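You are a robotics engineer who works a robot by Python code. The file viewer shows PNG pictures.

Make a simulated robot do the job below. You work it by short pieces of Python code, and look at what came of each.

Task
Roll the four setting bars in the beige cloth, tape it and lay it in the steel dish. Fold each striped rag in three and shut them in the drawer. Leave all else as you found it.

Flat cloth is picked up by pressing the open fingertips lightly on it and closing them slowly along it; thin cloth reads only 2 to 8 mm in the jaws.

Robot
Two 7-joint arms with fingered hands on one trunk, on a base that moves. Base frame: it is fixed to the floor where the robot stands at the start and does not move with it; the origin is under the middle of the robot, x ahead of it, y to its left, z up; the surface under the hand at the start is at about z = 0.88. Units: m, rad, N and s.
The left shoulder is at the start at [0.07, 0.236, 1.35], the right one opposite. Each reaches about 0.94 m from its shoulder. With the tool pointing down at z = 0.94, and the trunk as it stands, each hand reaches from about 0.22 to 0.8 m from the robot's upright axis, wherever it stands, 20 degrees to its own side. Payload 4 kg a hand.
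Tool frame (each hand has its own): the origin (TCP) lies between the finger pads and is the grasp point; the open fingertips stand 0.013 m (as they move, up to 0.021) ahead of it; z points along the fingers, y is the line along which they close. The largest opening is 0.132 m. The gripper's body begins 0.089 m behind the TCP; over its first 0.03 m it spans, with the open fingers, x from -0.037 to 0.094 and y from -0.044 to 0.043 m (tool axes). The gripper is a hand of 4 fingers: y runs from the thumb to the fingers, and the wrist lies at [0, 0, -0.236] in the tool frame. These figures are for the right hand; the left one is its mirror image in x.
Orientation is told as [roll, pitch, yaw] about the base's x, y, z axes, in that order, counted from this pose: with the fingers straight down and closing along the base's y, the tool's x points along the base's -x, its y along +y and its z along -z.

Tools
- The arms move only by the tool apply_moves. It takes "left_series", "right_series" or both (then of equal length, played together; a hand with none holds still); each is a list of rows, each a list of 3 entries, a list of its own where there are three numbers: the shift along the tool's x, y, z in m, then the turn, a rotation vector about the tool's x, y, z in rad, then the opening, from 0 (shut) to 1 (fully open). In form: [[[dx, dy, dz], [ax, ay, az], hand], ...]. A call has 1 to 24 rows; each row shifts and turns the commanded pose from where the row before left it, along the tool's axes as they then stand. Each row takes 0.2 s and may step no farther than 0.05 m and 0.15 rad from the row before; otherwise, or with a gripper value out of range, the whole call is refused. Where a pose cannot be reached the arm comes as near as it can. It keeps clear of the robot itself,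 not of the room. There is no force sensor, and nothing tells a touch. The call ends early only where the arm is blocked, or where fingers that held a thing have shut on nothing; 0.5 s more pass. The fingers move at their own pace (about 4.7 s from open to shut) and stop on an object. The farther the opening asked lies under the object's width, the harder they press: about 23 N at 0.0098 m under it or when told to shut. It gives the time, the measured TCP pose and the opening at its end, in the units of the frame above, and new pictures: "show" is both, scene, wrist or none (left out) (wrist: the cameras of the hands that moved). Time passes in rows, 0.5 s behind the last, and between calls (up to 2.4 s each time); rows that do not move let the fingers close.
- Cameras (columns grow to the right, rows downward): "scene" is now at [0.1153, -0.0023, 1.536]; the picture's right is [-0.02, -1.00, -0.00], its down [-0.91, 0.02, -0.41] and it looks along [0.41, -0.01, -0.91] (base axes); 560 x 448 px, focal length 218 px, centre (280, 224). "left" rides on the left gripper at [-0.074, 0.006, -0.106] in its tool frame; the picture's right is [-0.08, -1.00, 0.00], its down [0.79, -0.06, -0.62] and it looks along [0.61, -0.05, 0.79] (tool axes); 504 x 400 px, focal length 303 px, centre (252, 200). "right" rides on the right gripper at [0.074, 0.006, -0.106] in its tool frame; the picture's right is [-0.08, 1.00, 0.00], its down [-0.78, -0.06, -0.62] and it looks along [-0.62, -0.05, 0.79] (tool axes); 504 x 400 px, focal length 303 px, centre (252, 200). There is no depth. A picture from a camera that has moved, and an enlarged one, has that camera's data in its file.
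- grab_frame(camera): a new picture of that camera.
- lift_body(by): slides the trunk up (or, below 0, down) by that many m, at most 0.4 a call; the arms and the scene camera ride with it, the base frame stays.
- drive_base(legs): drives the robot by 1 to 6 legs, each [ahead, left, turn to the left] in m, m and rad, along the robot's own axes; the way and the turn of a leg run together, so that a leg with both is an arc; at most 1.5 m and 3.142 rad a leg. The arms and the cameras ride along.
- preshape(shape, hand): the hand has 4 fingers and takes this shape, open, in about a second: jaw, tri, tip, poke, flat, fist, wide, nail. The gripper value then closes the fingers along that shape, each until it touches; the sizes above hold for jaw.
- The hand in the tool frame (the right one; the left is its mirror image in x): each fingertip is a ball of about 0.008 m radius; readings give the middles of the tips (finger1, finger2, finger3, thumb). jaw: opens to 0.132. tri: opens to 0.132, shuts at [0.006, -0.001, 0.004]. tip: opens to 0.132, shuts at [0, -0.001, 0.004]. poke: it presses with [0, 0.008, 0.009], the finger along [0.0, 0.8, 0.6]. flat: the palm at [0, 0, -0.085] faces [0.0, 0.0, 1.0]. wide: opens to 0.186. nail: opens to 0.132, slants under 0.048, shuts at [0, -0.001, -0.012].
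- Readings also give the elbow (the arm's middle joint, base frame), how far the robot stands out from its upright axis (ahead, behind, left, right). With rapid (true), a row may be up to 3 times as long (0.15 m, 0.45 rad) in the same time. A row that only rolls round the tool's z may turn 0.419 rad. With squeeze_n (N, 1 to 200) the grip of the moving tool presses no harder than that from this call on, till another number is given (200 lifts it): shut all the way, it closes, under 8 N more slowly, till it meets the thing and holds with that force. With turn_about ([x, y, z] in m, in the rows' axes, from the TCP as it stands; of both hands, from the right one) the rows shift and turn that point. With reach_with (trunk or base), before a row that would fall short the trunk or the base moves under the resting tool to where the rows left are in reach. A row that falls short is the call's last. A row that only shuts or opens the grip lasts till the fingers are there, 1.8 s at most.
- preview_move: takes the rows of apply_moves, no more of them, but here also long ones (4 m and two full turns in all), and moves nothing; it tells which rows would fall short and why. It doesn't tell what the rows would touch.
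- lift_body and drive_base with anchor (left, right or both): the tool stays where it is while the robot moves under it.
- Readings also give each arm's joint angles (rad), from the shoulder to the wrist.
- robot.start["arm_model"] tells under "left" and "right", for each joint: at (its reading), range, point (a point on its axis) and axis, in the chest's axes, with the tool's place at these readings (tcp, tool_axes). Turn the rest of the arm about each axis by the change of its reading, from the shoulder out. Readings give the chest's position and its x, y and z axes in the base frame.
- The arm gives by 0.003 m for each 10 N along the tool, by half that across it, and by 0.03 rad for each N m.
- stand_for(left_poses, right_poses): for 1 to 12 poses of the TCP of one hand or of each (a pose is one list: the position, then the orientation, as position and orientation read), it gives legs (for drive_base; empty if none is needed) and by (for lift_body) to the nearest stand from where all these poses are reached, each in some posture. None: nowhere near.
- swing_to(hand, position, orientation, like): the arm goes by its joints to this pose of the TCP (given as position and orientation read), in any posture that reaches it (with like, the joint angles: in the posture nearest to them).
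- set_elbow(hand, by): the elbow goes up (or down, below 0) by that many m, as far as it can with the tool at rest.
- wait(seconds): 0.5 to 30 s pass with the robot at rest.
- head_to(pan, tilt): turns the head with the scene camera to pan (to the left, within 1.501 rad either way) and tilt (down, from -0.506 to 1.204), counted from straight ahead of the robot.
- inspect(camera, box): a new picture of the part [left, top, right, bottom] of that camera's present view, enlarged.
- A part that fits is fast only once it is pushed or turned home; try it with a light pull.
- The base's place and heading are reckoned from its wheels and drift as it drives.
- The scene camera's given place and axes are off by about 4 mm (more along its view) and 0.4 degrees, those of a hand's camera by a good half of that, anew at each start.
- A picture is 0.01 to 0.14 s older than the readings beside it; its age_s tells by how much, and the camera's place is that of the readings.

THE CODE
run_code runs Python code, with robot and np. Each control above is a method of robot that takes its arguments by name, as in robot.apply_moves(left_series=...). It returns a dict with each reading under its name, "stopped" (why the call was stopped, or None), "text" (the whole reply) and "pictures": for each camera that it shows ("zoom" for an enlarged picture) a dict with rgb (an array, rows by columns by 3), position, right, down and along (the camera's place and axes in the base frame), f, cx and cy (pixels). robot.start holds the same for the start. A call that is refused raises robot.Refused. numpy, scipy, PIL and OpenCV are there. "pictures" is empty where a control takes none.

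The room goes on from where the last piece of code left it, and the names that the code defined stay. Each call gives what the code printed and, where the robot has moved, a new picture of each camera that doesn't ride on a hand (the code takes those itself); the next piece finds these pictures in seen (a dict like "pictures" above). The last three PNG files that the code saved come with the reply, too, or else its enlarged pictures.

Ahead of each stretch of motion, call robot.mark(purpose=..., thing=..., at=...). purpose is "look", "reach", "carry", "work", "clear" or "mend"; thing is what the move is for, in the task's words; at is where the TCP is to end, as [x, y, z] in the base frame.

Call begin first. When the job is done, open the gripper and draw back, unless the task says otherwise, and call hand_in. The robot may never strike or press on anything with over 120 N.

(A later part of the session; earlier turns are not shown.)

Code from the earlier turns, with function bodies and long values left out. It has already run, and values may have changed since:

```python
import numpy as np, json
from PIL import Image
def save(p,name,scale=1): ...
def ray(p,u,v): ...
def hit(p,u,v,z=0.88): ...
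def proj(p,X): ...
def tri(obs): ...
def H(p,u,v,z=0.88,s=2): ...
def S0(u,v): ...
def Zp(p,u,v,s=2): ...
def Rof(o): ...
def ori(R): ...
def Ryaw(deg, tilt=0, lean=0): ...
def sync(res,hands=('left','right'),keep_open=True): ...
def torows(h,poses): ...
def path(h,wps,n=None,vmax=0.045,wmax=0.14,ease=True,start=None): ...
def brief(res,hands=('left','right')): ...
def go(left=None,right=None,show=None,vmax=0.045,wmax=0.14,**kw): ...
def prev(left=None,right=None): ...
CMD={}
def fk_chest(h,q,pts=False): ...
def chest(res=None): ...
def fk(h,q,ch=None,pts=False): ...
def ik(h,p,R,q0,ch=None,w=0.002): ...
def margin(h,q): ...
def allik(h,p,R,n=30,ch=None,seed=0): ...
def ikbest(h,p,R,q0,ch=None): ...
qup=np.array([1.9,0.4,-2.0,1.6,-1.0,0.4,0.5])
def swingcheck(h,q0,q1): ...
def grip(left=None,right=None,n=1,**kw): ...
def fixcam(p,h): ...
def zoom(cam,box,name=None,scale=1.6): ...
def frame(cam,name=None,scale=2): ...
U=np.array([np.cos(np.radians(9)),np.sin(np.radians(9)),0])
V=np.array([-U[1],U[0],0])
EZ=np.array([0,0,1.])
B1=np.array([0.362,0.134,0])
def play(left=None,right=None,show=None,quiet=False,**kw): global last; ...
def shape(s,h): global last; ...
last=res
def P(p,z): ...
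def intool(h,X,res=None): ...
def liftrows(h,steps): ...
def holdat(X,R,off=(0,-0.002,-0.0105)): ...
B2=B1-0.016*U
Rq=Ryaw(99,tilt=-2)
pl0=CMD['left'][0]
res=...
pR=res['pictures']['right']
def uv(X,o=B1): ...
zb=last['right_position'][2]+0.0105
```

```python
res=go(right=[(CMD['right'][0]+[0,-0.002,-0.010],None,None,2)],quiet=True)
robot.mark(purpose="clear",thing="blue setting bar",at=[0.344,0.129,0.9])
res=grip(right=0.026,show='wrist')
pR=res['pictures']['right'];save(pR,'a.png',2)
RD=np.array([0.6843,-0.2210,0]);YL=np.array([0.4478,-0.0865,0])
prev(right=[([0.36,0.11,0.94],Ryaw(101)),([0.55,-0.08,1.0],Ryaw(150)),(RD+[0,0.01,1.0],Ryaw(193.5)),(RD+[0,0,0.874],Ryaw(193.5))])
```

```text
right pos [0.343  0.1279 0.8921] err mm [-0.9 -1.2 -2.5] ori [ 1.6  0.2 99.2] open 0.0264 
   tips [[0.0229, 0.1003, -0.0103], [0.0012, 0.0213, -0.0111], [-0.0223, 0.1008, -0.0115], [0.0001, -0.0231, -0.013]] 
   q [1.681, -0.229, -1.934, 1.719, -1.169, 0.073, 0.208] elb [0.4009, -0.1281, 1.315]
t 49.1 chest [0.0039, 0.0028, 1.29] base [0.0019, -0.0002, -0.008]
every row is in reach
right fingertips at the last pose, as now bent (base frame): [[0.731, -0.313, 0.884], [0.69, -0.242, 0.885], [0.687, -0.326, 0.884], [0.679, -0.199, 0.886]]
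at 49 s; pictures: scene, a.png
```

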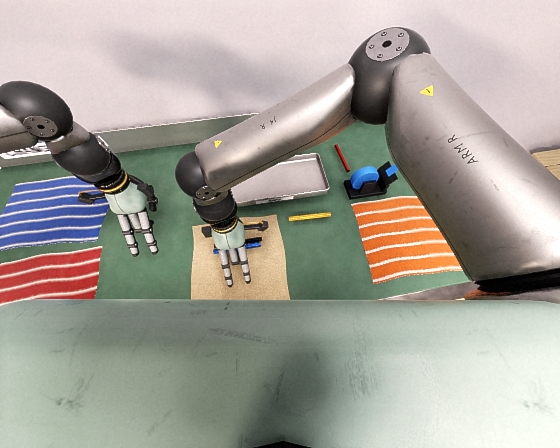

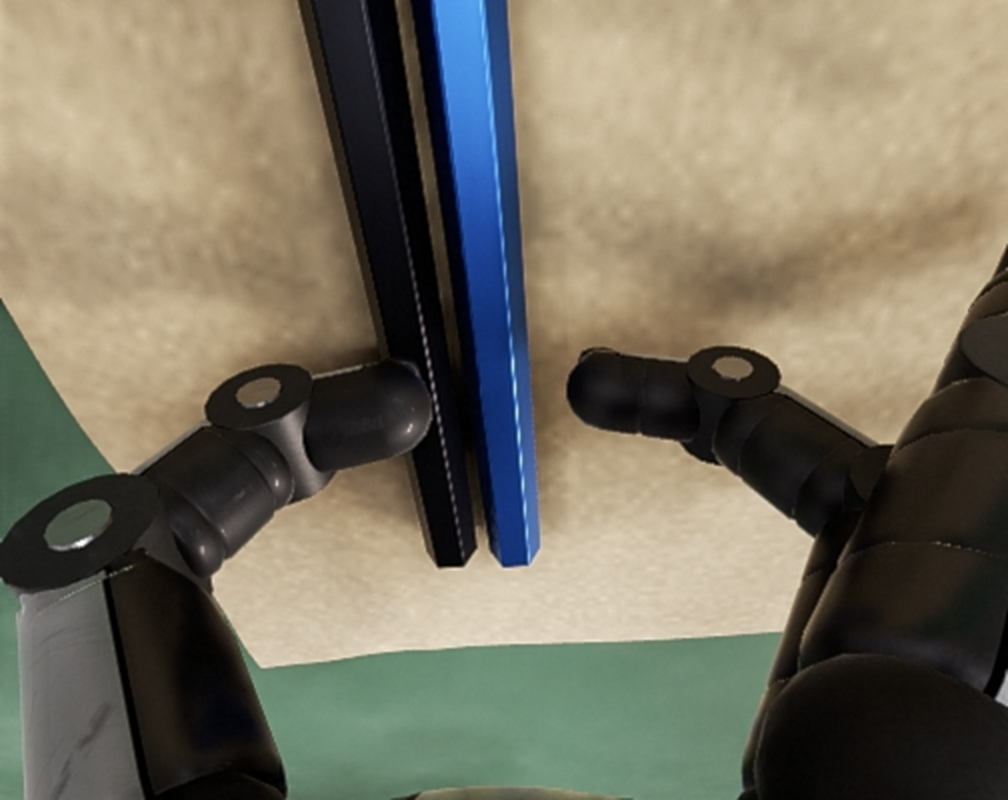

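```python
robot.mark(purpose="reach",thing="yellow and red setting bars",at=[0.448,-0.087,0.875])
res=go(right=[([0.35,0.12,0.93],Ryaw(101),None,1.2),([0.55,-0.08,1.0],Ryaw(150)),(RD+[-0.004,0.01,0.985],Ryaw(191)),(RD+[0,0,0.93],Ryaw(193.5),None,2)],
       left=[([0.402,0.34,0.96],None,None,2.5),([0.44,-0.04,0.955],Ryaw(97.5)),(YL+[0,0,0.92],Ryaw(97.5),None,2)],vmax=0.042,show='wrist')
pL=frame('left','a.png');pR=frame('right','b.png')
```

```text
left pos [ 0.4468 -0.086   0.919 ] err mm [-1.   0.5 -1. ] ori [ 0.   0.  97.1] open 0.0258 
   tips [[-0.0232, 0.1027, -0.0119], [0.0, 0.0222, -0.0109], [0.0224, 0.1025, -0.0113], [0.0002, -0.0233, -0.0131]] 
   q [1.724, -0.075, -1.927, 1.599, -1.199, 0.14, 0.225] elb [0.4119, 0.18, 1.3308]
right pos [ 0.6848 -0.2207  0.9292] err mm [ 0.5  0.3 -0.8] ori [   0.1    0.4 -166.5] open 0.0264 
   tips [[0.0229, 0.1003, -0.0103], [0.0012, 0.0213, -0.0111], [-0.0232, 0.1023, -0.0116], [0.0001, -0.0231, -0.013]] 
   q [1.777, 0.253, -2.327, 0.991, -1.051, 0.529, -2.569] elb [0.409, -0.2999, 1.339]
t 53.7 chest [0.0058, -0.0011, 1.2894] base [0.0019, -0.0002, -0.008]
at 54 s; pictures: scene, a.png, b.png
```

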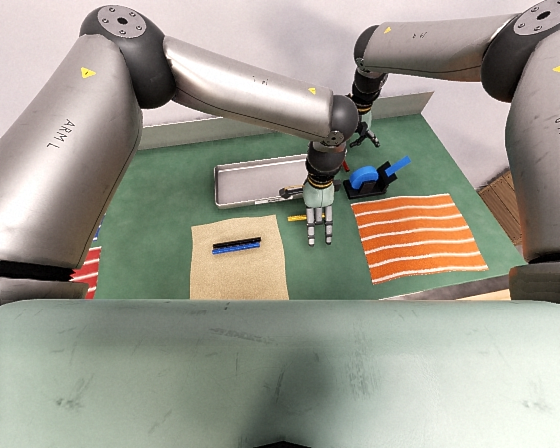

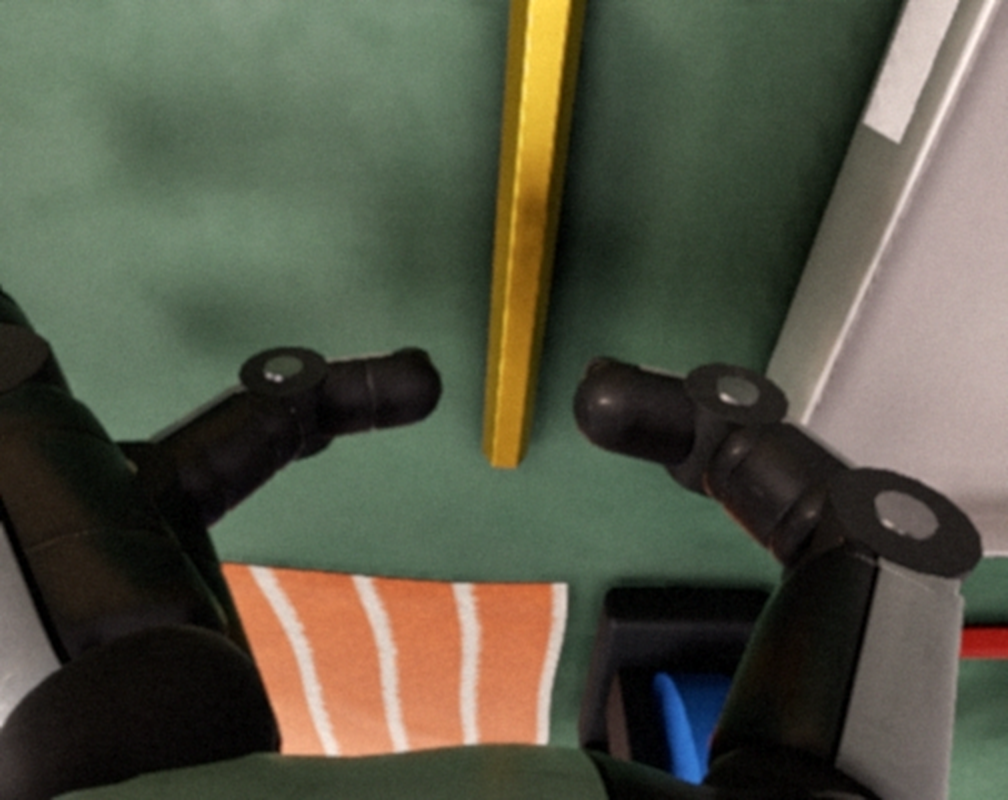

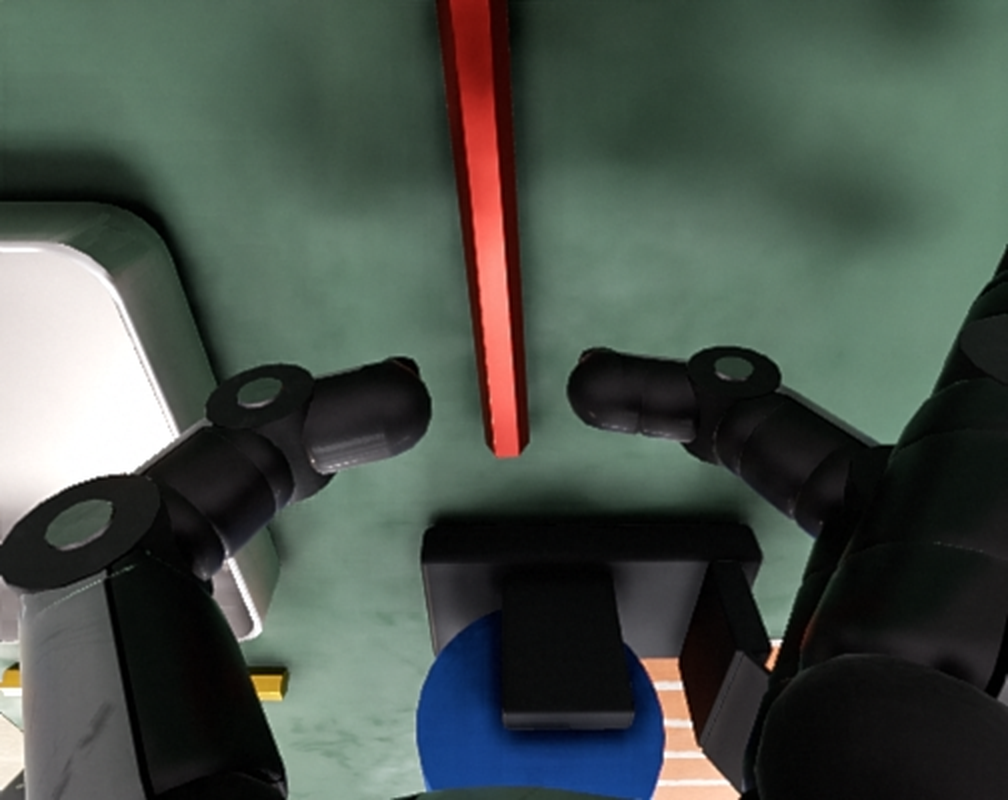

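```python
def barc(p,e,t,L):
    a=H(p,*e,.892);b=H(p,*t,.892);d=(b-a)/np.linalg.norm(b-a);print(a,b,a+d*L/2,np.degrees(np.arctan2(d[1],d[0])));return a+d*L/2,np.degrees(np.arctan2(d[1],d[0]))
yc,ya=barc(pL,(504,467),(549,0),0.131)
rc,ra=barc(pR,(508,457),(474,0),0.125)
yl=ya;yr=ra+180
pl_=yc-Ryaw(yl)@np.array([0,-0.002,0])+[0.0007,0,0];pr_=rc-Ryaw(yr)@np.array([0,-0.001,0])
res=go(left=[(P(pl_,0.892),Ryaw(yl)),(P(pl_,0.874),Ryaw(yl),None,2)],right=[(P(pr_,0.895),Ryaw(yr)),(P(pr_,0.8735),Ryaw(yr),None,2)],vmax=0.022)
```

```text
[ 0.4584 -0.1412  0.892 ] [ 0.4422 -0.0185  0.892 ] [ 0.4498 -0.0763  0.892 ] 97.53350932865682
[ 0.6237 -0.2322  0.892 ] [ 0.7452 -0.2055  0.892 ] [ 0.6848 -0.2188  0.892 ] 12.421361665234857
left pos [ 0.4475 -0.0759  0.8749] err mm [-1.1  0.6  0.9] ori [-0.1  0.  97.5] open 0.0266 
   tips [[-0.0232, 0.1027, -0.0119], [0.0, 0.0222, -0.0109], [0.0224, 0.1025, -0.0113], [0.0002, -0.0233, -0.0131]] 
   q [1.646, -0.07, -1.986, 1.569, -1.15, 0.072, 0.199] elb [0.4151, 0.183, 1.303]
right pos [ 0.6859 -0.219   0.8758] err mm [0.9 0.8 2.3] ori [   0.3    0.4 -167.2] open 0.027 
   tips [[0.0229, 0.1003, -0.0103], [0.0012, 0.0213, -0.0111], [-0.0232, 0.1023, -0.0116], [0.0001, -0.0231, -0.013]] 
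   q [1.665, 0.215, -2.346, 0.897, -0.984, 0.511, -2.557] elb [0.4149, -0.288, 1.3]
t 55.2 chest [0.0043, -0.0008, 1.2896] base [0.0019, -0.0002, -0.008]
at 55 s; pictures: scene
```

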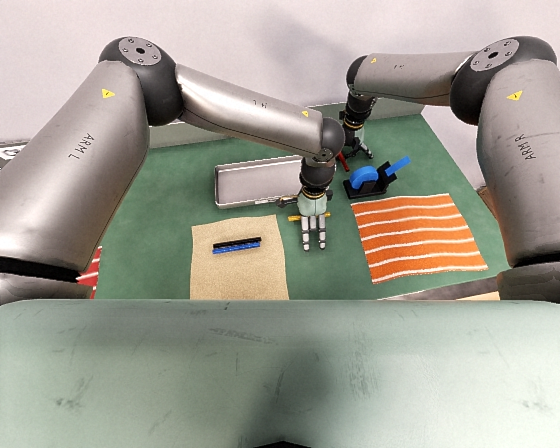

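```python
pL=frame('left','a.png');pR=frame('right','b.png')
```

```text
at 55 s; pictures: a.png, b.png
```

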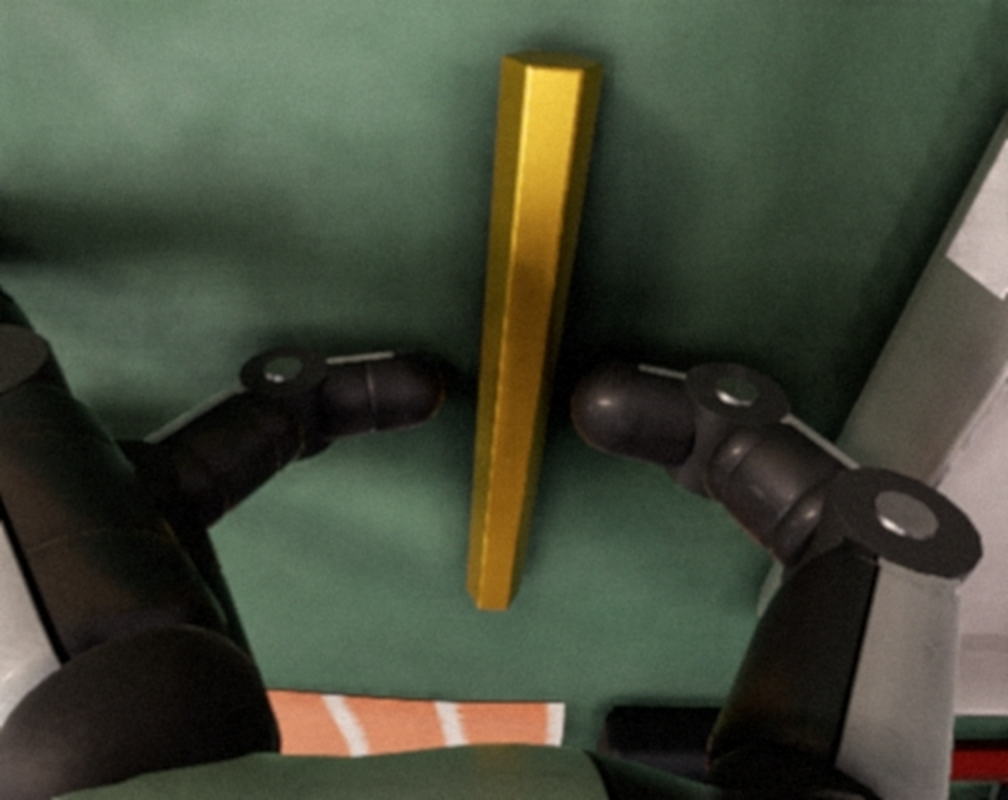

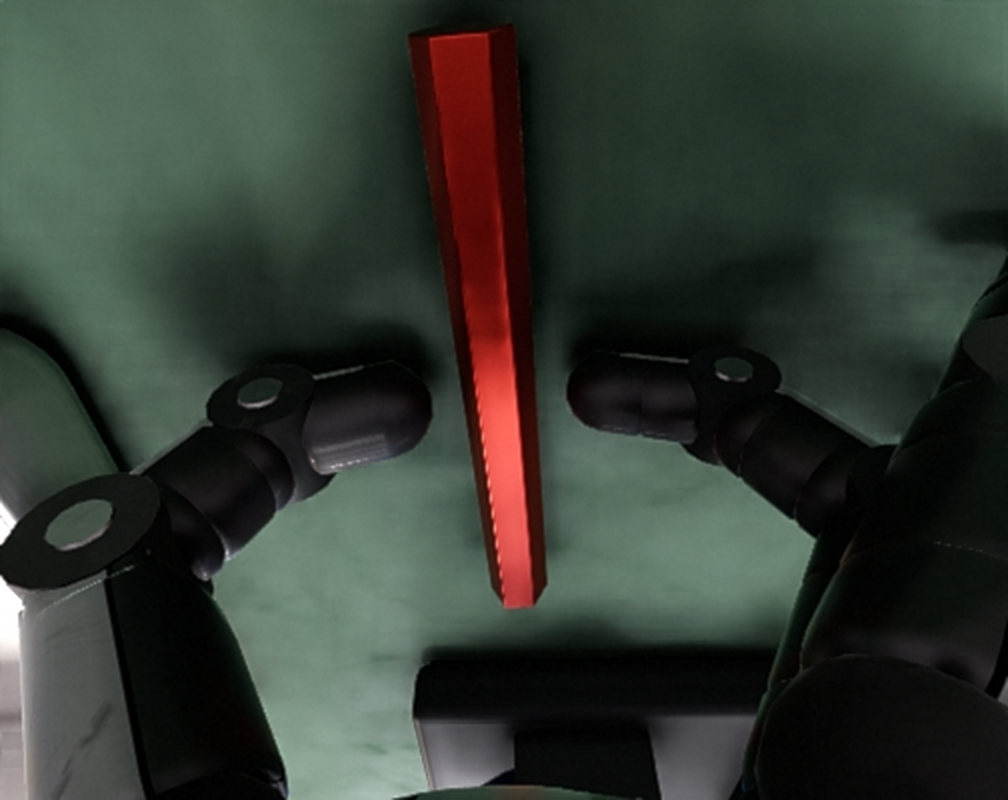

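```python
ey=[intool('left',H(pL,492,609,.8915)),intool('left',H(pL,555,68,.8915))];er=[intool('right',H(pR,520,607,.8915)),intool('right',H(pR,459,34,.8915))]
print(ey,er)
oy=(ey[0][0]+ey[1][0])/2;orr=(er[0][0]+er[1][0])/2;print(oy,orr)
```

```text
[array([ 0.0672, -0.002 , -0.0166]), array([-0.0632, -0.0022, -0.0166])] [array([-0.0648, -0.0006, -0.0162]), array([ 0.0628, -0.0005, -0.0153])]
0.0019653420650675296 -0.001017222093300331
at 55 s; pictures: none, as the robot has not moved
```

```python
res=grip(left=0,right=0,squeeze_n=5,quiet=True)
robot.mark(purpose="carry",thing="yellow and red setting bars to the beige cloth",at=[0.328,0.128,0.892])
res=play(liftrows('left',[.005,.008,.008,.008]),liftrows('right',[.005,.008,.008,.008]),show='wrist')
save(res['pictures']['left'],'a.png',1.5);save(res['pictures']['right'],'b.png',1.5)
```

```text
left pos [ 0.4467 -0.0765  0.9023] err mm [-1.9  0.  -0.7] ori [ 0.1 -0.1 97.6] open 0.0088 
   tips [[-0.0232, 0.0823, 0.0011], [-0.0005, 0.0122, -0.0112], [0.0229, 0.0919, -0.0031], [-0.0005, -0.0165, -0.0118]] 
   q [1.691, -0.054, -1.943, 1.606, -1.189, 0.105, 0.22] elb [0.414, 0.187, 1.32]
right pos [ 0.6846 -0.2202  0.9013] err mm [-0.4 -0.4 -1.2] ori [   0.     0.2 -167.2] open 0.0098 
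   tips [[0.0229, 0.0909, -0.0033], [-0.0001, 0.0118, -0.0114], [-0.0226, 0.0825, 0.0009], [-0.0002, -0.0168, -0.013]] 
   q [1.723, 0.239, -2.334, 0.955, -1.016, 0.517, -2.555] elb [0.4122, -0.296, 1.3199]
t 58.7 chest [0.0057, -0.0015, 1.2894] base [0.0019, -0.0002, -0.008]
at 59 s; pictures: scene, a.png, b.png
```

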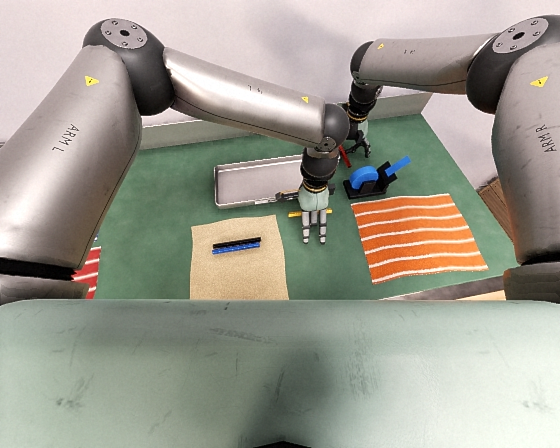

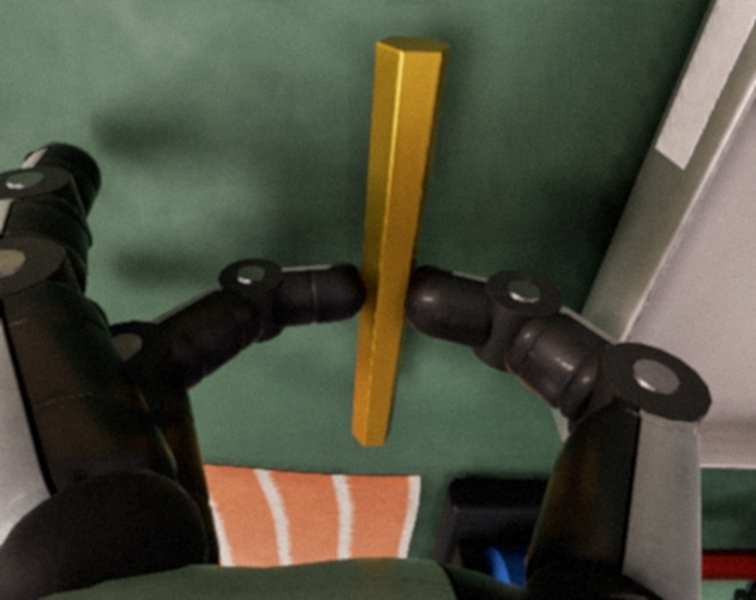

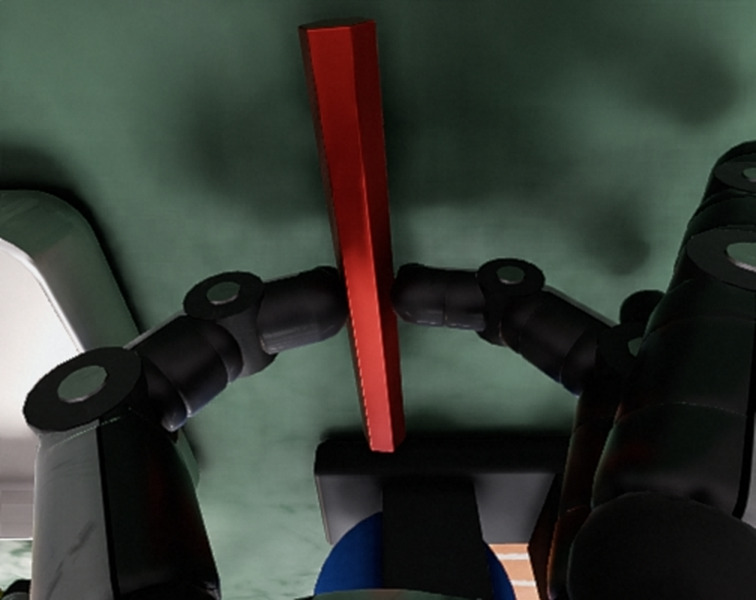

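```python
B3=B1-0.033*U
res=go(left=[([0.435,-0.05,0.935],Ryaw(98,-1)),(holdat(B3+[0.005,-0.015,0.935],Rq),Rq),(holdat(B3+[0,-0.002,0.913],Rq),Rq,None,2)],
       right=[([0.684,-0.21,0.96],Ryaw(191)),([0.63,-0.14,1.005],Ryaw(160)),([0.47,-0.10,0.97],Ryaw(103))],vmax=0.03,wmax=0.12,show='wrist')
pL=frame('left','a.png');pR=frame('right','b.png')
```

```text
left pos [0.3253 0.127  0.9021] err mm [-1.8  0.5 -0.5] ori [ 2.3 -0.1 98.9] open 0.0088 
   tips [[-0.0232, 0.0823, 0.0011], [-0.0005, 0.0122, -0.0112], [0.0229, 0.0919, -0.0031], [-0.0005, -0.0165, -0.0118]] 
   q [1.719, 0.522, -2.035, 2.358, -1.189, -0.143, 0.354] elb [0.384, 0.384, 1.322]
right pos [ 0.4701 -0.1003  0.9681] err mm [ 0.1 -0.3 -1.9] ori [ -0.2   0.  103.3] open 0.0098 
   tips [[0.0229, 0.0909, -0.0033], [-0.0001, 0.0118, -0.0114], [-0.0226, 0.0825, 0.0009], [-0.0002, -0.0168, -0.013]] 
   q [1.868, 0.445, -1.97, 1.957, -1.222, 0.141, -0.319] elb [0.3849, -0.3589, 1.3741]
t 62.9 chest [0.0044, 0.0002, 1.2898] base [0.0019, -0.0002, -0.008]
at 63 s; pictures: scene, a.png, b.png
```

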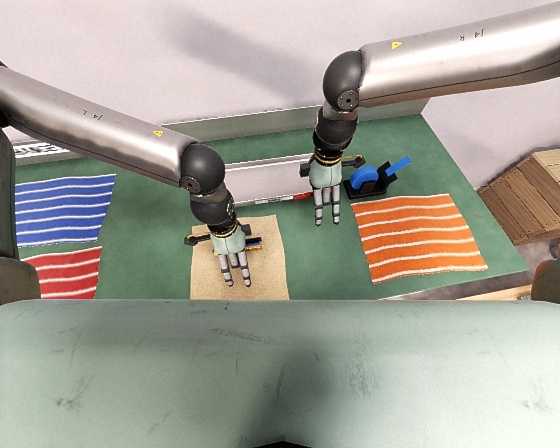

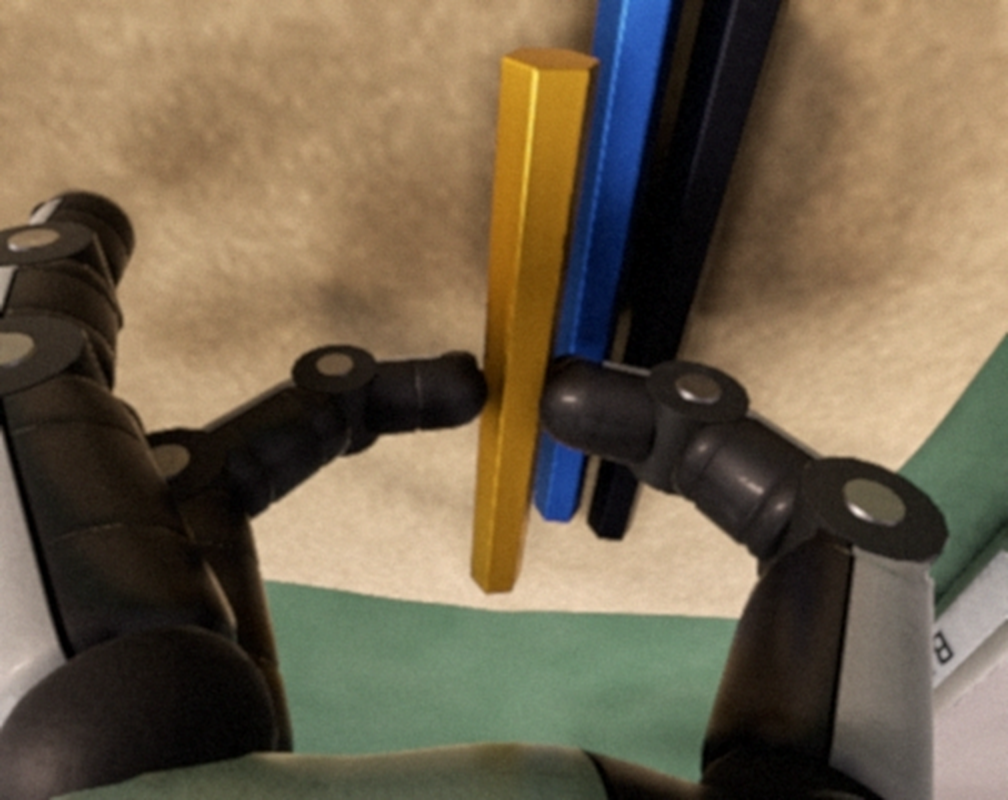

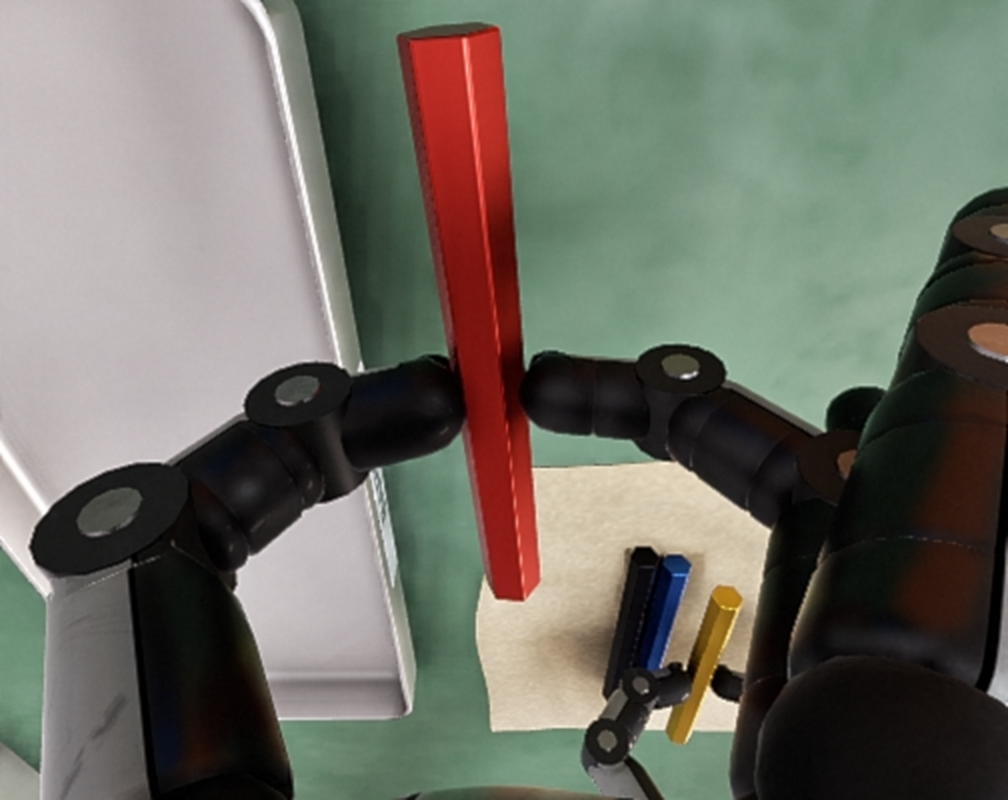

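```python
zb=last['left_position'][2]+0.0105
y1_=(uv(H(pL,502,58,zb))+uv(H(pL,598,63,zb)))/2;y2_=(uv(H(pL,473,574,zb))+uv(H(pL,519,576,zb)))/2
b1_=uv(H(pL,638,0,.8935));b2_=uv(H(pL,556,520,.8935));k2_=uv(H(pL,609,539,.8935))
print(y1_,y2_,b1_,b2_,k2_)
gap=((b1_[0]+b2_[0])-(y1_[0]+y2_[0]))/2;print(gap)
dU=(gap-16)/1000
res=go(left=[(CMD['left'][0]+U*dU+[0,0,-0.0102],None,None,2)],quiet=True)
robot.mark(purpose="clear",thing="yellow setting bar",at=[0.328,0.127,0.9])
res=grip(left=0.026,show='wrist')
pL=frame('left','a.png');pR=frame('right','b.png')
```

```text
[-34.55  61.75] [-34.05 -61.75] [-20.5  68.8] [-17.5 -59.4] [ -0.6 -65.9]
15.299999999999997
left pos [0.3252 0.127  0.8929] err mm [-1.2  0.6  0.5] ori [ 2.3 -0.1 98.9] open 0.0246 
   tips [[-0.0227, 0.0999, -0.0101], [0.0001, 0.0204, -0.0099], [0.0231, 0.1021, -0.0122], [0.0003, -0.0234, -0.0116]] 
   q [1.695, 0.518, -2.046, 2.342, -1.182, -0.168, 0.342] elb [0.3849, 0.383, 1.3148]
t 65.4 chest [0.0045, 0.0001, 1.2898] base [0.0019, -0.0002, -0.008]
at 65 s; pictures: scene, a.png, b.png
```

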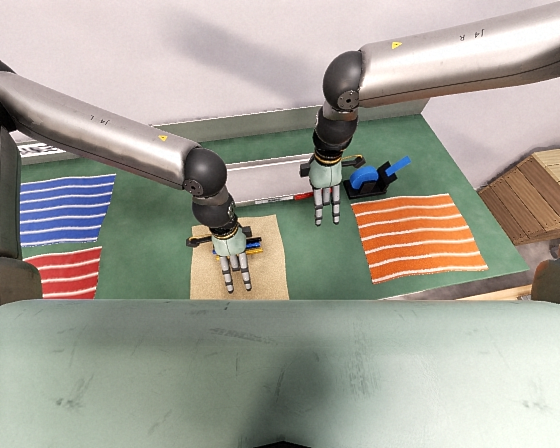

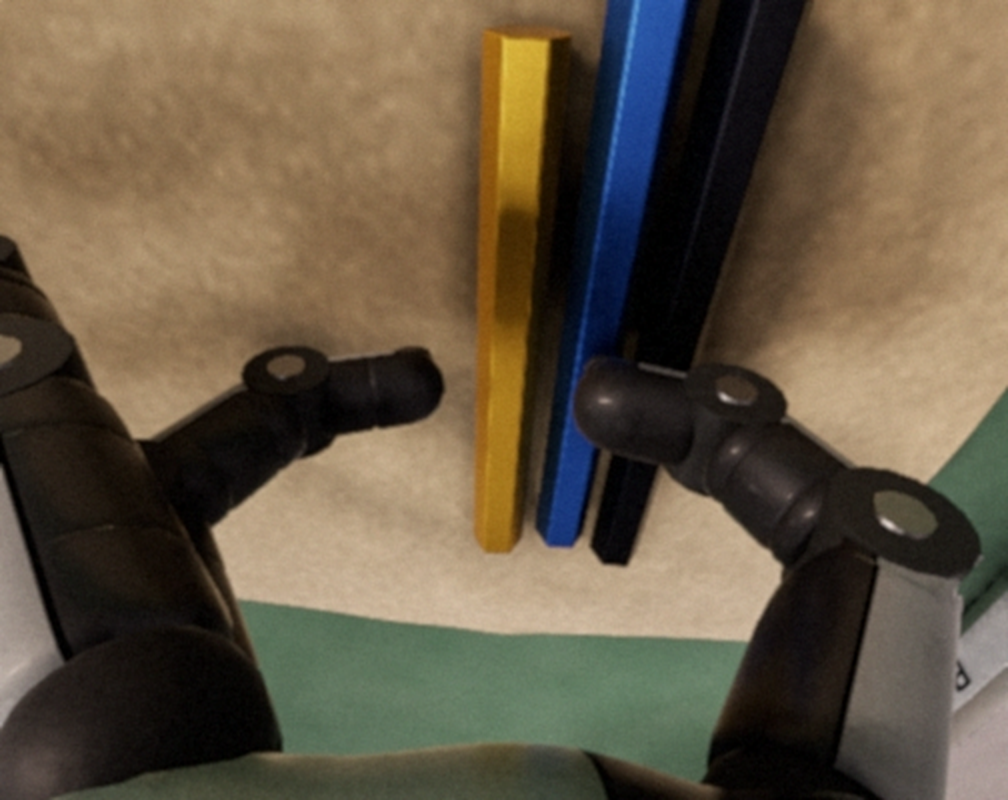

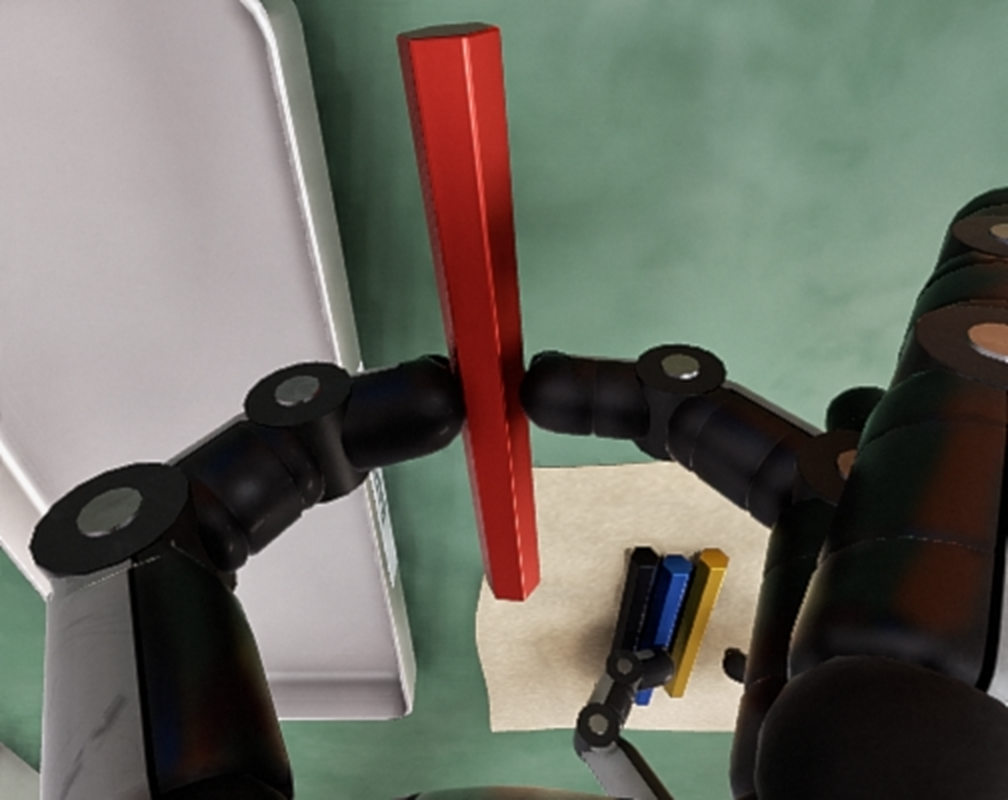

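```python
print(uv(H(pL,497,552,.8935)),uv(H(pL,526,39,.8935)),uv(H(pL,560,546,.8935)),uv(H(pL,651,0,.8935)))
B4=B1-0.0285*U
robot.mark(purpose="carry",thing="red setting bar to the beige cloth",at=[0.333,0.129,0.892])
pl0=CMD['left'][0]
res=go(left=[(pl0+[0,0,0.03],None,None,1.5),([0.37,0.25,0.955],Ryaw(99,-1)),([0.40,0.33,0.97],Ryaw(99),None,4)],
       right=[([0.46,-0.08,0.966],None,None,3),(holdat(B4+[0.01,-0.03,0.945],Rq),Rq),(holdat(B4+[0,0,0.914],Rq),Rq,None,2)],vmax=0.035,show='wrist')
pR=frame('right','b.png')
```

```text
[-34.6 -64.4] [-38.8  62.9] [-17.2 -59.5] [-20.5  69.5]
left pos [0.3995 0.3304 0.9702] err mm [-0.5  0.4  0.2] ori [ 0.3  0.2 98.8] open 0.0246 
   tips [[-0.0227, 0.0999, -0.0101], [0.0001, 0.0204, -0.0099], [0.0231, 0.1021, -0.0122], [0.0003, -0.0234, -0.0116]] 
   q [2.012, 1.168, -2.117, 2.239, -1.36, 0.051, -0.387] elb [0.2229, 0.5442, 1.3441]
right pos [0.3308 0.1289 0.9005] err mm [-0.7 -0.3 -3.1] ori [ 1.8  0.  99.3] open 0.0098 
   tips [[0.0229, 0.0909, -0.0033], [-0.0001, 0.0118, -0.0114], [-0.0226, 0.0825, 0.0009], [-0.0002, -0.0168, -0.013]] 
   q [1.691, -0.232, -1.909, 1.756, -1.183, 0.075, 0.244] elb [0.4, -0.1272, 1.3192]
t 68.5 chest [0.0043, 0.0025, 1.2898] base [0.0019, -0.0002, -0.008]
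at 68 s; pictures: scene, b.png
```

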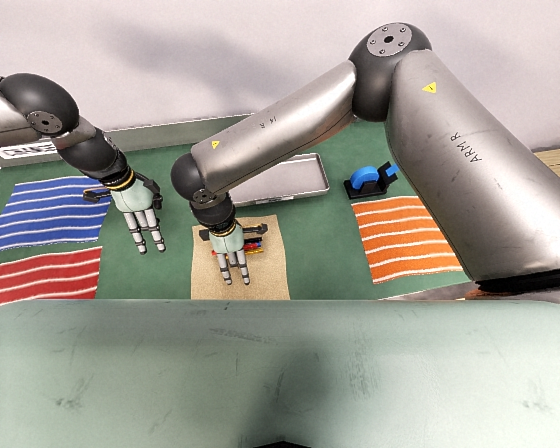

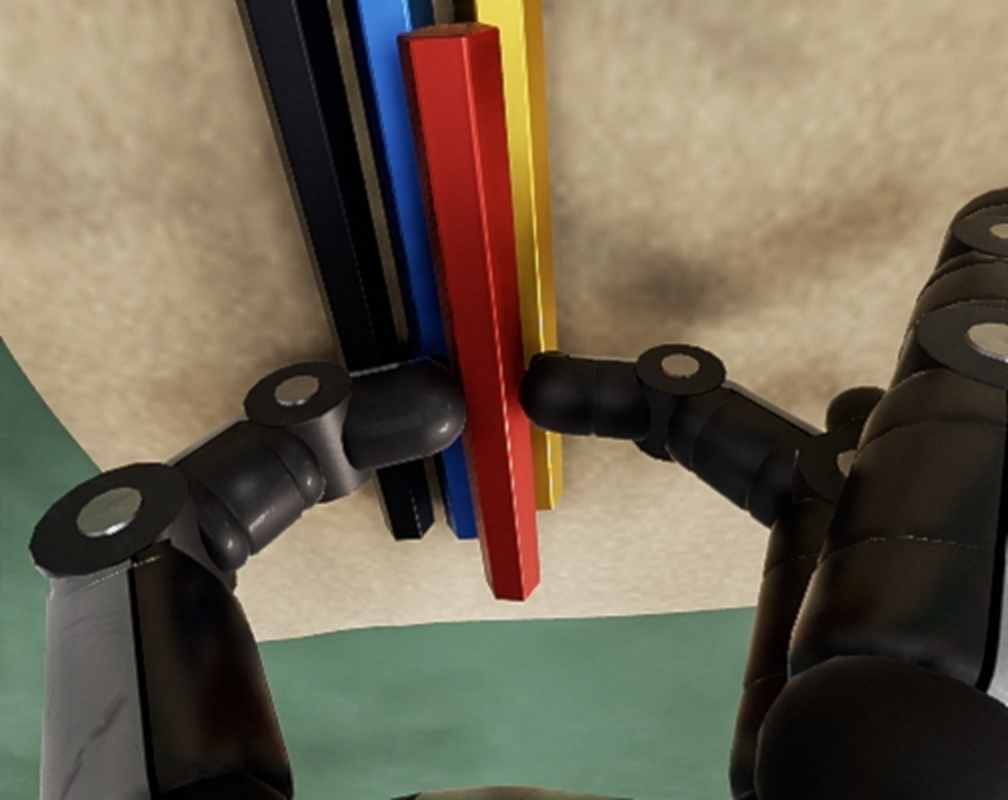

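```python
zb=last['right_position'][2]+0.0105
r1_=(uv(H(pR,398,38,zb))+uv(H(pR,500,30,zb)))/2;r2_=(uv(H(pR,486,580,zb))+uv(H(pR,540,582,zb)))/2
bb1=uv(H(pR,380,0,.8935));bb2=uv(H(pR,469,538,.8935));yy1=uv(H(pR,500,0,.8935));yy2=uv(H(pR,543,509,.8935))
print(r1_,r2_,bb1,bb2,yy1,yy2)
gm=(bb1[0]+bb2[0]+yy1[0]+yy2[0])/4;dU=(gm-(r1_[0]+r2_[0])/2)/1000;print(gm,dU)
res=go(right=[(CMD['right'][0]+U*dU+[0,0,-0.0085],None,None,2)],quiet=True)
robot.mark(purpose="clear",thing="red setting bar",at=[0.40,-0.02,0.97])
res=grip(right=0.026,show='wrist')
pR=frame('right','b.png')
```

```text
[-28.6 -62.9] [-29.4   60.95] [-17.5 -66.3] [-17.3  63.6] [-36.2 -64.8] [-38.9  53.6]
-27.475 0.0015249999999999986
right pos [0.3326 0.1282 0.893 ] err mm [-0.4 -1.2 -2.1] ori [ 1.7  0.  99.3] open 0.0256 
   tips [[0.0236, 0.102, -0.0115], [-0.0007, 0.0206, -0.0108], [-0.023, 0.1032, -0.013], [-0.0001, -0.0238, -0.0136]] 
   q [1.677, -0.232, -1.925, 1.745, -1.173, 0.065, 0.234] elb [0.401, -0.127, 1.3149]
t 71.5 chest [0.0039, 0.0028, 1.2898] base [0.0019, -0.0002, -0.008]
at 72 s; pictures: scene, b.png
```

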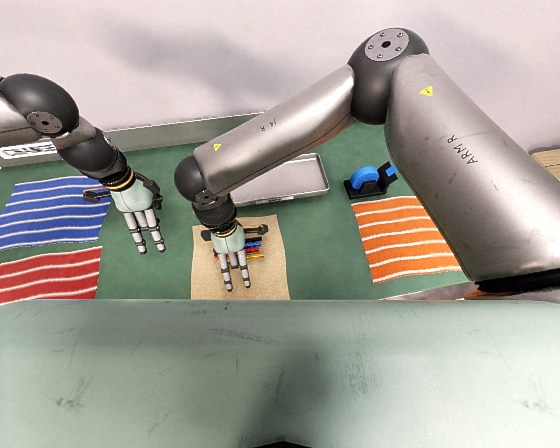

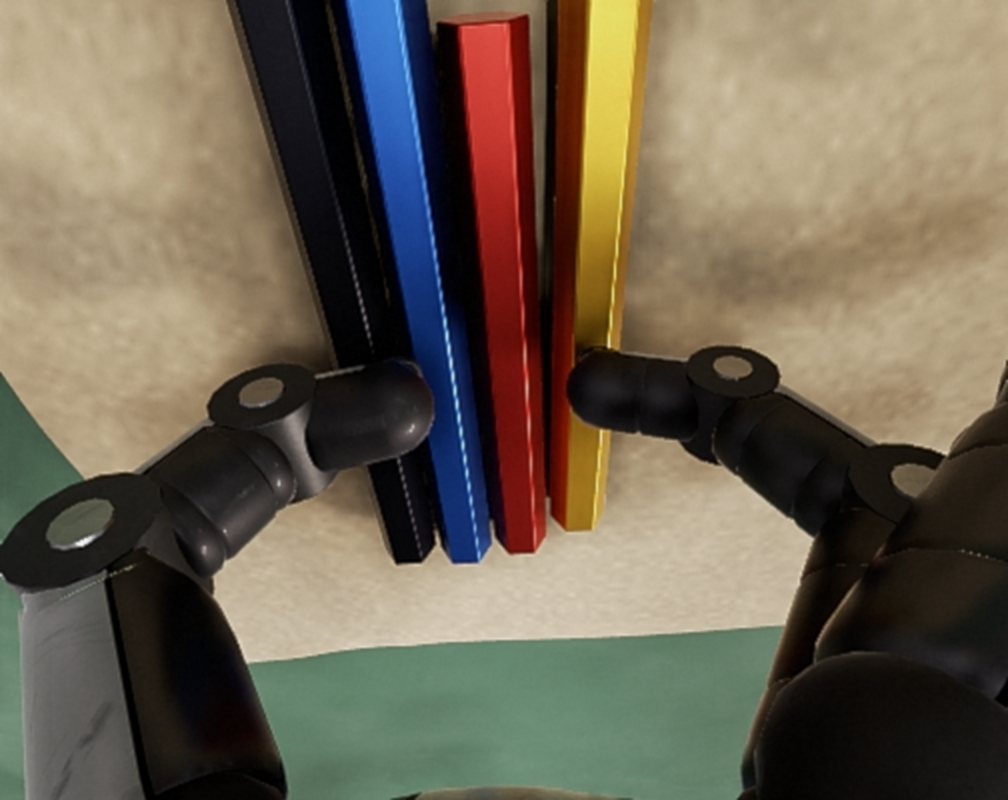

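```python
c,C=chest();print(c)
qupL=np.array([1.8,0.5,-2.0,1.9,-1.15,0.1,0.2])
def chk(h,items,dzs=(0,0.06)):
    for nm,p,R in items:
        for dz in dzs:
            q,e=ikbest(h,np.array(p),R,qupL if h=='left' else qup,(np.array([0.004,0,1.29+dz]),np.eye(3)))
            print(h,nm,dz,np.round(q,2),'err',round(e,4),'margin',round(margin(h,q).min(),2))
for h,y in (('left',0.12),('right',-0.06)):
    chk(h,[('near',[0.335,y,0.893],Ryaw(90)),('nearup',[0.40,y,1.02],Ryaw(90)),('far',[0.57,y,0.893],Ryaw(90)),('far tilt near',[0.48,y,0.91],Ryaw(90,-30)),('far tilt far',[0.56,y,0.90],Ryaw(90,25))])
print(Ryaw(90,-30)[:,2])
```

```text
[0.0039 0.0028 1.2898]
left near 0 [ 1.78  0.44 -2.15  2.32 -1.08 -0.17  0.21] err 0.0001 margin 0.19
left near 0.06 [ 1.59  0.45 -2.15  2.2  -1.08 -0.31  0.1 ] err 0.0 margin 0.31
left nearup 0 [ 2.17  0.48 -2.12  2.25 -1.06  0.26  0.12] err 0.0 margin 0.26
left nearup 0.06 [ 1.99  0.46 -2.13  2.21 -1.06  0.1   0.09] err 0.0 margin 0.3
left far 0 [ 1.74  0.31 -2.14  1.48 -1.07  0.21 -0.4 ] err 0.0 margin 0.39
left far 0.06 [ 1.59  0.3  -2.1   1.37 -1.06  0.11 -0.47] err 0.0 margin 0.41
left far tilt near 0 [ 1.76  0.14 -2.32  1.28 -1.19  0.85 -0.54] err 0.0001 margin 0.24
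left far tilt near 0.06 [ 1.61  0.11 -2.32  1.15 -1.19  0.78 -0.59] err 0.0001 margin 0.25
left far tilt far 0 [ 1.69  0.47 -2.07  1.9  -1.04 -0.46 -0.2 ] err 0.0 margin 0.43
left far tilt far 0.06 [ 1.48  0.49 -1.99  1.8  -1.   -0.59 -0.34] err 0.0 margin 0.47
right near 0 [ 1.79  0.24 -2.12  2.23 -1.04 -0.12  0.33] err 0.0 margin 0.28
right near 0.06 [ 1.6   0.24 -2.14  2.12 -1.06 -0.25  0.23] err 0.0 margin 0.39
right nearup 0 [ 2.15  0.31 -2.08  2.17 -1.01  0.29  0.23] err 0.0 margin 0.35
right nearup 0.06 [ 1.99  0.29 -2.1   2.13 -1.02  0.14  0.2 ] err 0.0 margin 0.38
right far 0 [ 1.73  0.17 -2.13  1.4  -1.07  0.24 -0.32] err 0.0 margin 0.4
right far 0.06 [ 1.58  0.15 -2.1   1.29 -1.06  0.15 -0.4 ] err 0.0 margin 0.41
right far tilt near 0 [ 1.74  0.01 -2.31  1.2  -1.16  0.9  -0.46] err 0.0001 margin 0.25
right far tilt near 0.06 [ 1.59 -0.03 -2.32  1.06 -1.17  0.84 -0.53] err 0.0001 margin 0.25
right far tilt far 0 [ 1.71  0.29 -2.09  1.83 -1.05 -0.42 -0.07] err 0.0 margin 0.42
right far tilt far 0.06 [ 1.51  0.31 -2.02  1.72 -1.03 -0.55 -0.2 ] err 0.0 margin 0.44
[-0.5    0.    -0.866]
at 72 s; pictures: none, as the robot has not moved
```

```python
robot.mark(purpose="reach",thing="far edge of the beige cloth",at=[0.41,0.05,0.96])
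res=go(right=[(CMD['right'][0]+[0,0,0.035],None,None,1.5),([0.45,0.01,0.965],Ryaw(93)),([0.545,-0.06,0.97],Ryaw(90))],
       left=[([0.41,0.325,0.97],None,None,1.5),([0.545,0.13,0.97],Ryaw(90))],quiet=True)
shape('jaw','left');shape('jaw','right')
res=robot.drive_base(legs=[[-0.134,0.034,0.165]]);last=res;sync(res);brief(res)
ps=res['pictures']['scene'];save(ps,'a.png',2)
```

```text
left pos [0.3777 0.2394 0.9698] err mm [0. 0. 0.] ori [ 0.  -0.3 99. ] open 0.1316 
   tips [[-0.0231, 0.0738, 0.0053], [-0.0007, 0.0732, 0.0052], [0.0228, 0.0737, 0.0047], [0.0, -0.0761, 0.0047]] 
   q [1.855, 0.435, -2.002, 1.691, -1.237, 0.213, -0.34] elb [0.1879, 0.437, 1.369]
right pos [0.4112 0.051  0.969 ] err mm [0. 0. 0.] ori [-0.2  0.  99.7] open 0.1316 
   tips [[0.0233, 0.0744, 0.0045], [0.0007, 0.0741, 0.0054], [-0.0222, 0.0743, 0.0051], [-0.0004, -0.0747, 0.0043]] 
   q [1.848, 0.262, -1.997, 1.6, -1.208, 0.25, -0.248] elb [0.3098, -0.2059, 1.3711]
t 78.0 chest [-0.1319, 0.0238, 1.2894] base [-0.1391, 0.0214, 0.162]
at 78 s; pictures: scene, a.png
```

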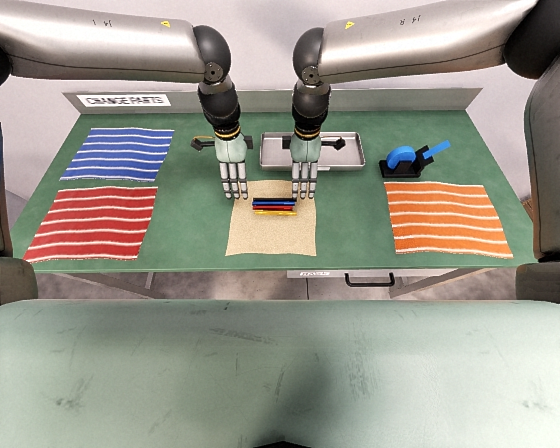

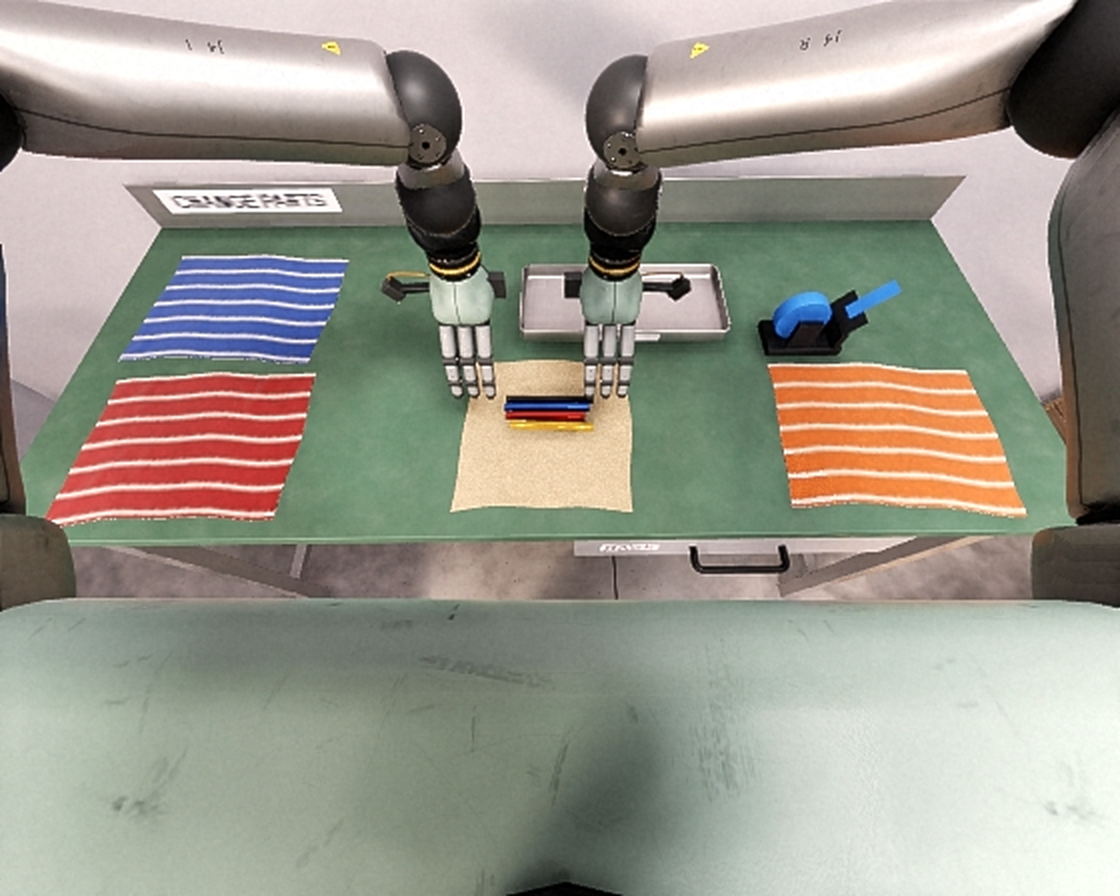

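```python
import cv2
from PIL import ImageDraw
O=np.array([0.306,0.125,0.])
def W(u,v,z=0.88): return O+U*u+V*v+EZ*z
def UV(X): X=np.array(X)-O; return np.round(np.array([X@U,X@V,X[2]]),4)
def topview(p,u0,u1,v0,v1,z=0.881,res=0.0004,name=None,grid=0.02):
    # picture: up = +u (far), left = +v
    us=np.arange(u1,u0,-res);vs=np.arange(v1,v0,-res)
    X=O+us[:,None,None]*U+vs[None,:,None]*V+EZ*z-np.array(p['position'])
    zz=X@np.array(p['along']);mx=p['cx']+p['f']*(X@np.array(p['right']))/zz-.5;my=p['cy']+p['f']*(X@np.array(p['down']))/zz-.5
    mx[zz<0.01]=-9
    im=cv2.remap(np.asarray(p['rgb']).astype('uint8'),mx.astype('float32'),my.astype('float32'),cv2.INTER_CUBIC)
    im=Image.fromarray(im)
    if grid:
        d=ImageDraw.Draw(im,'RGBA')
        for k in range(int(np.ceil(u0/grid)),int(u1/grid)+1):
            y=(u1-k*grid)/res;d.line([(0,y),(im.width,y)],fill=(255,255,255,60));d.text((2,y-11),'%d'%round(k*grid*1000),fill=(255,255,0,255))
        for k in range(int(np.ceil(v0/grid)),int(v1/grid)+1):
            x=(v1-k*grid)/res;d.line([(x,0),(x,im.height)],fill=(255,255,255,60));d.text((x+2,2),'%d'%round(k*grid*1000),fill=(255,255,0,255))
    if name: im.save(name)
    return im
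def szoom(u0,u1,v0,v1,z=0.88,name=None,scale=2):
    p=robot.grab_frame(camera='scene')['pictures']['scene']
    q=np.array([proj(p,W(u,v,z)) for u in(u0,u1) for v in(v0,v1)])
    lo=np.maximum(q.min(0),0);hi=np.minimum(q.max(0),[560,448])
    return zoom('scene',[lo[0],lo[1],hi[0]+1,hi[1]+1],name,scale)
print('bench edge',UV(H(ps,60,541)),UV(H(ps,1040,534)))
zs=szoom(-0.16,0.2,-0.18,0.18);topview(zs,-0.16,0.2,-0.18,0.18,name='a.png')
pL=frame('left','b.png');pR=frame('right','c.png')
```

```text
bench edge [-0.1814  0.6655  0.88  ] [-0.1623 -0.7028  0.88  ]
at 78 s; pictures: a.png, b.png, c.png
```

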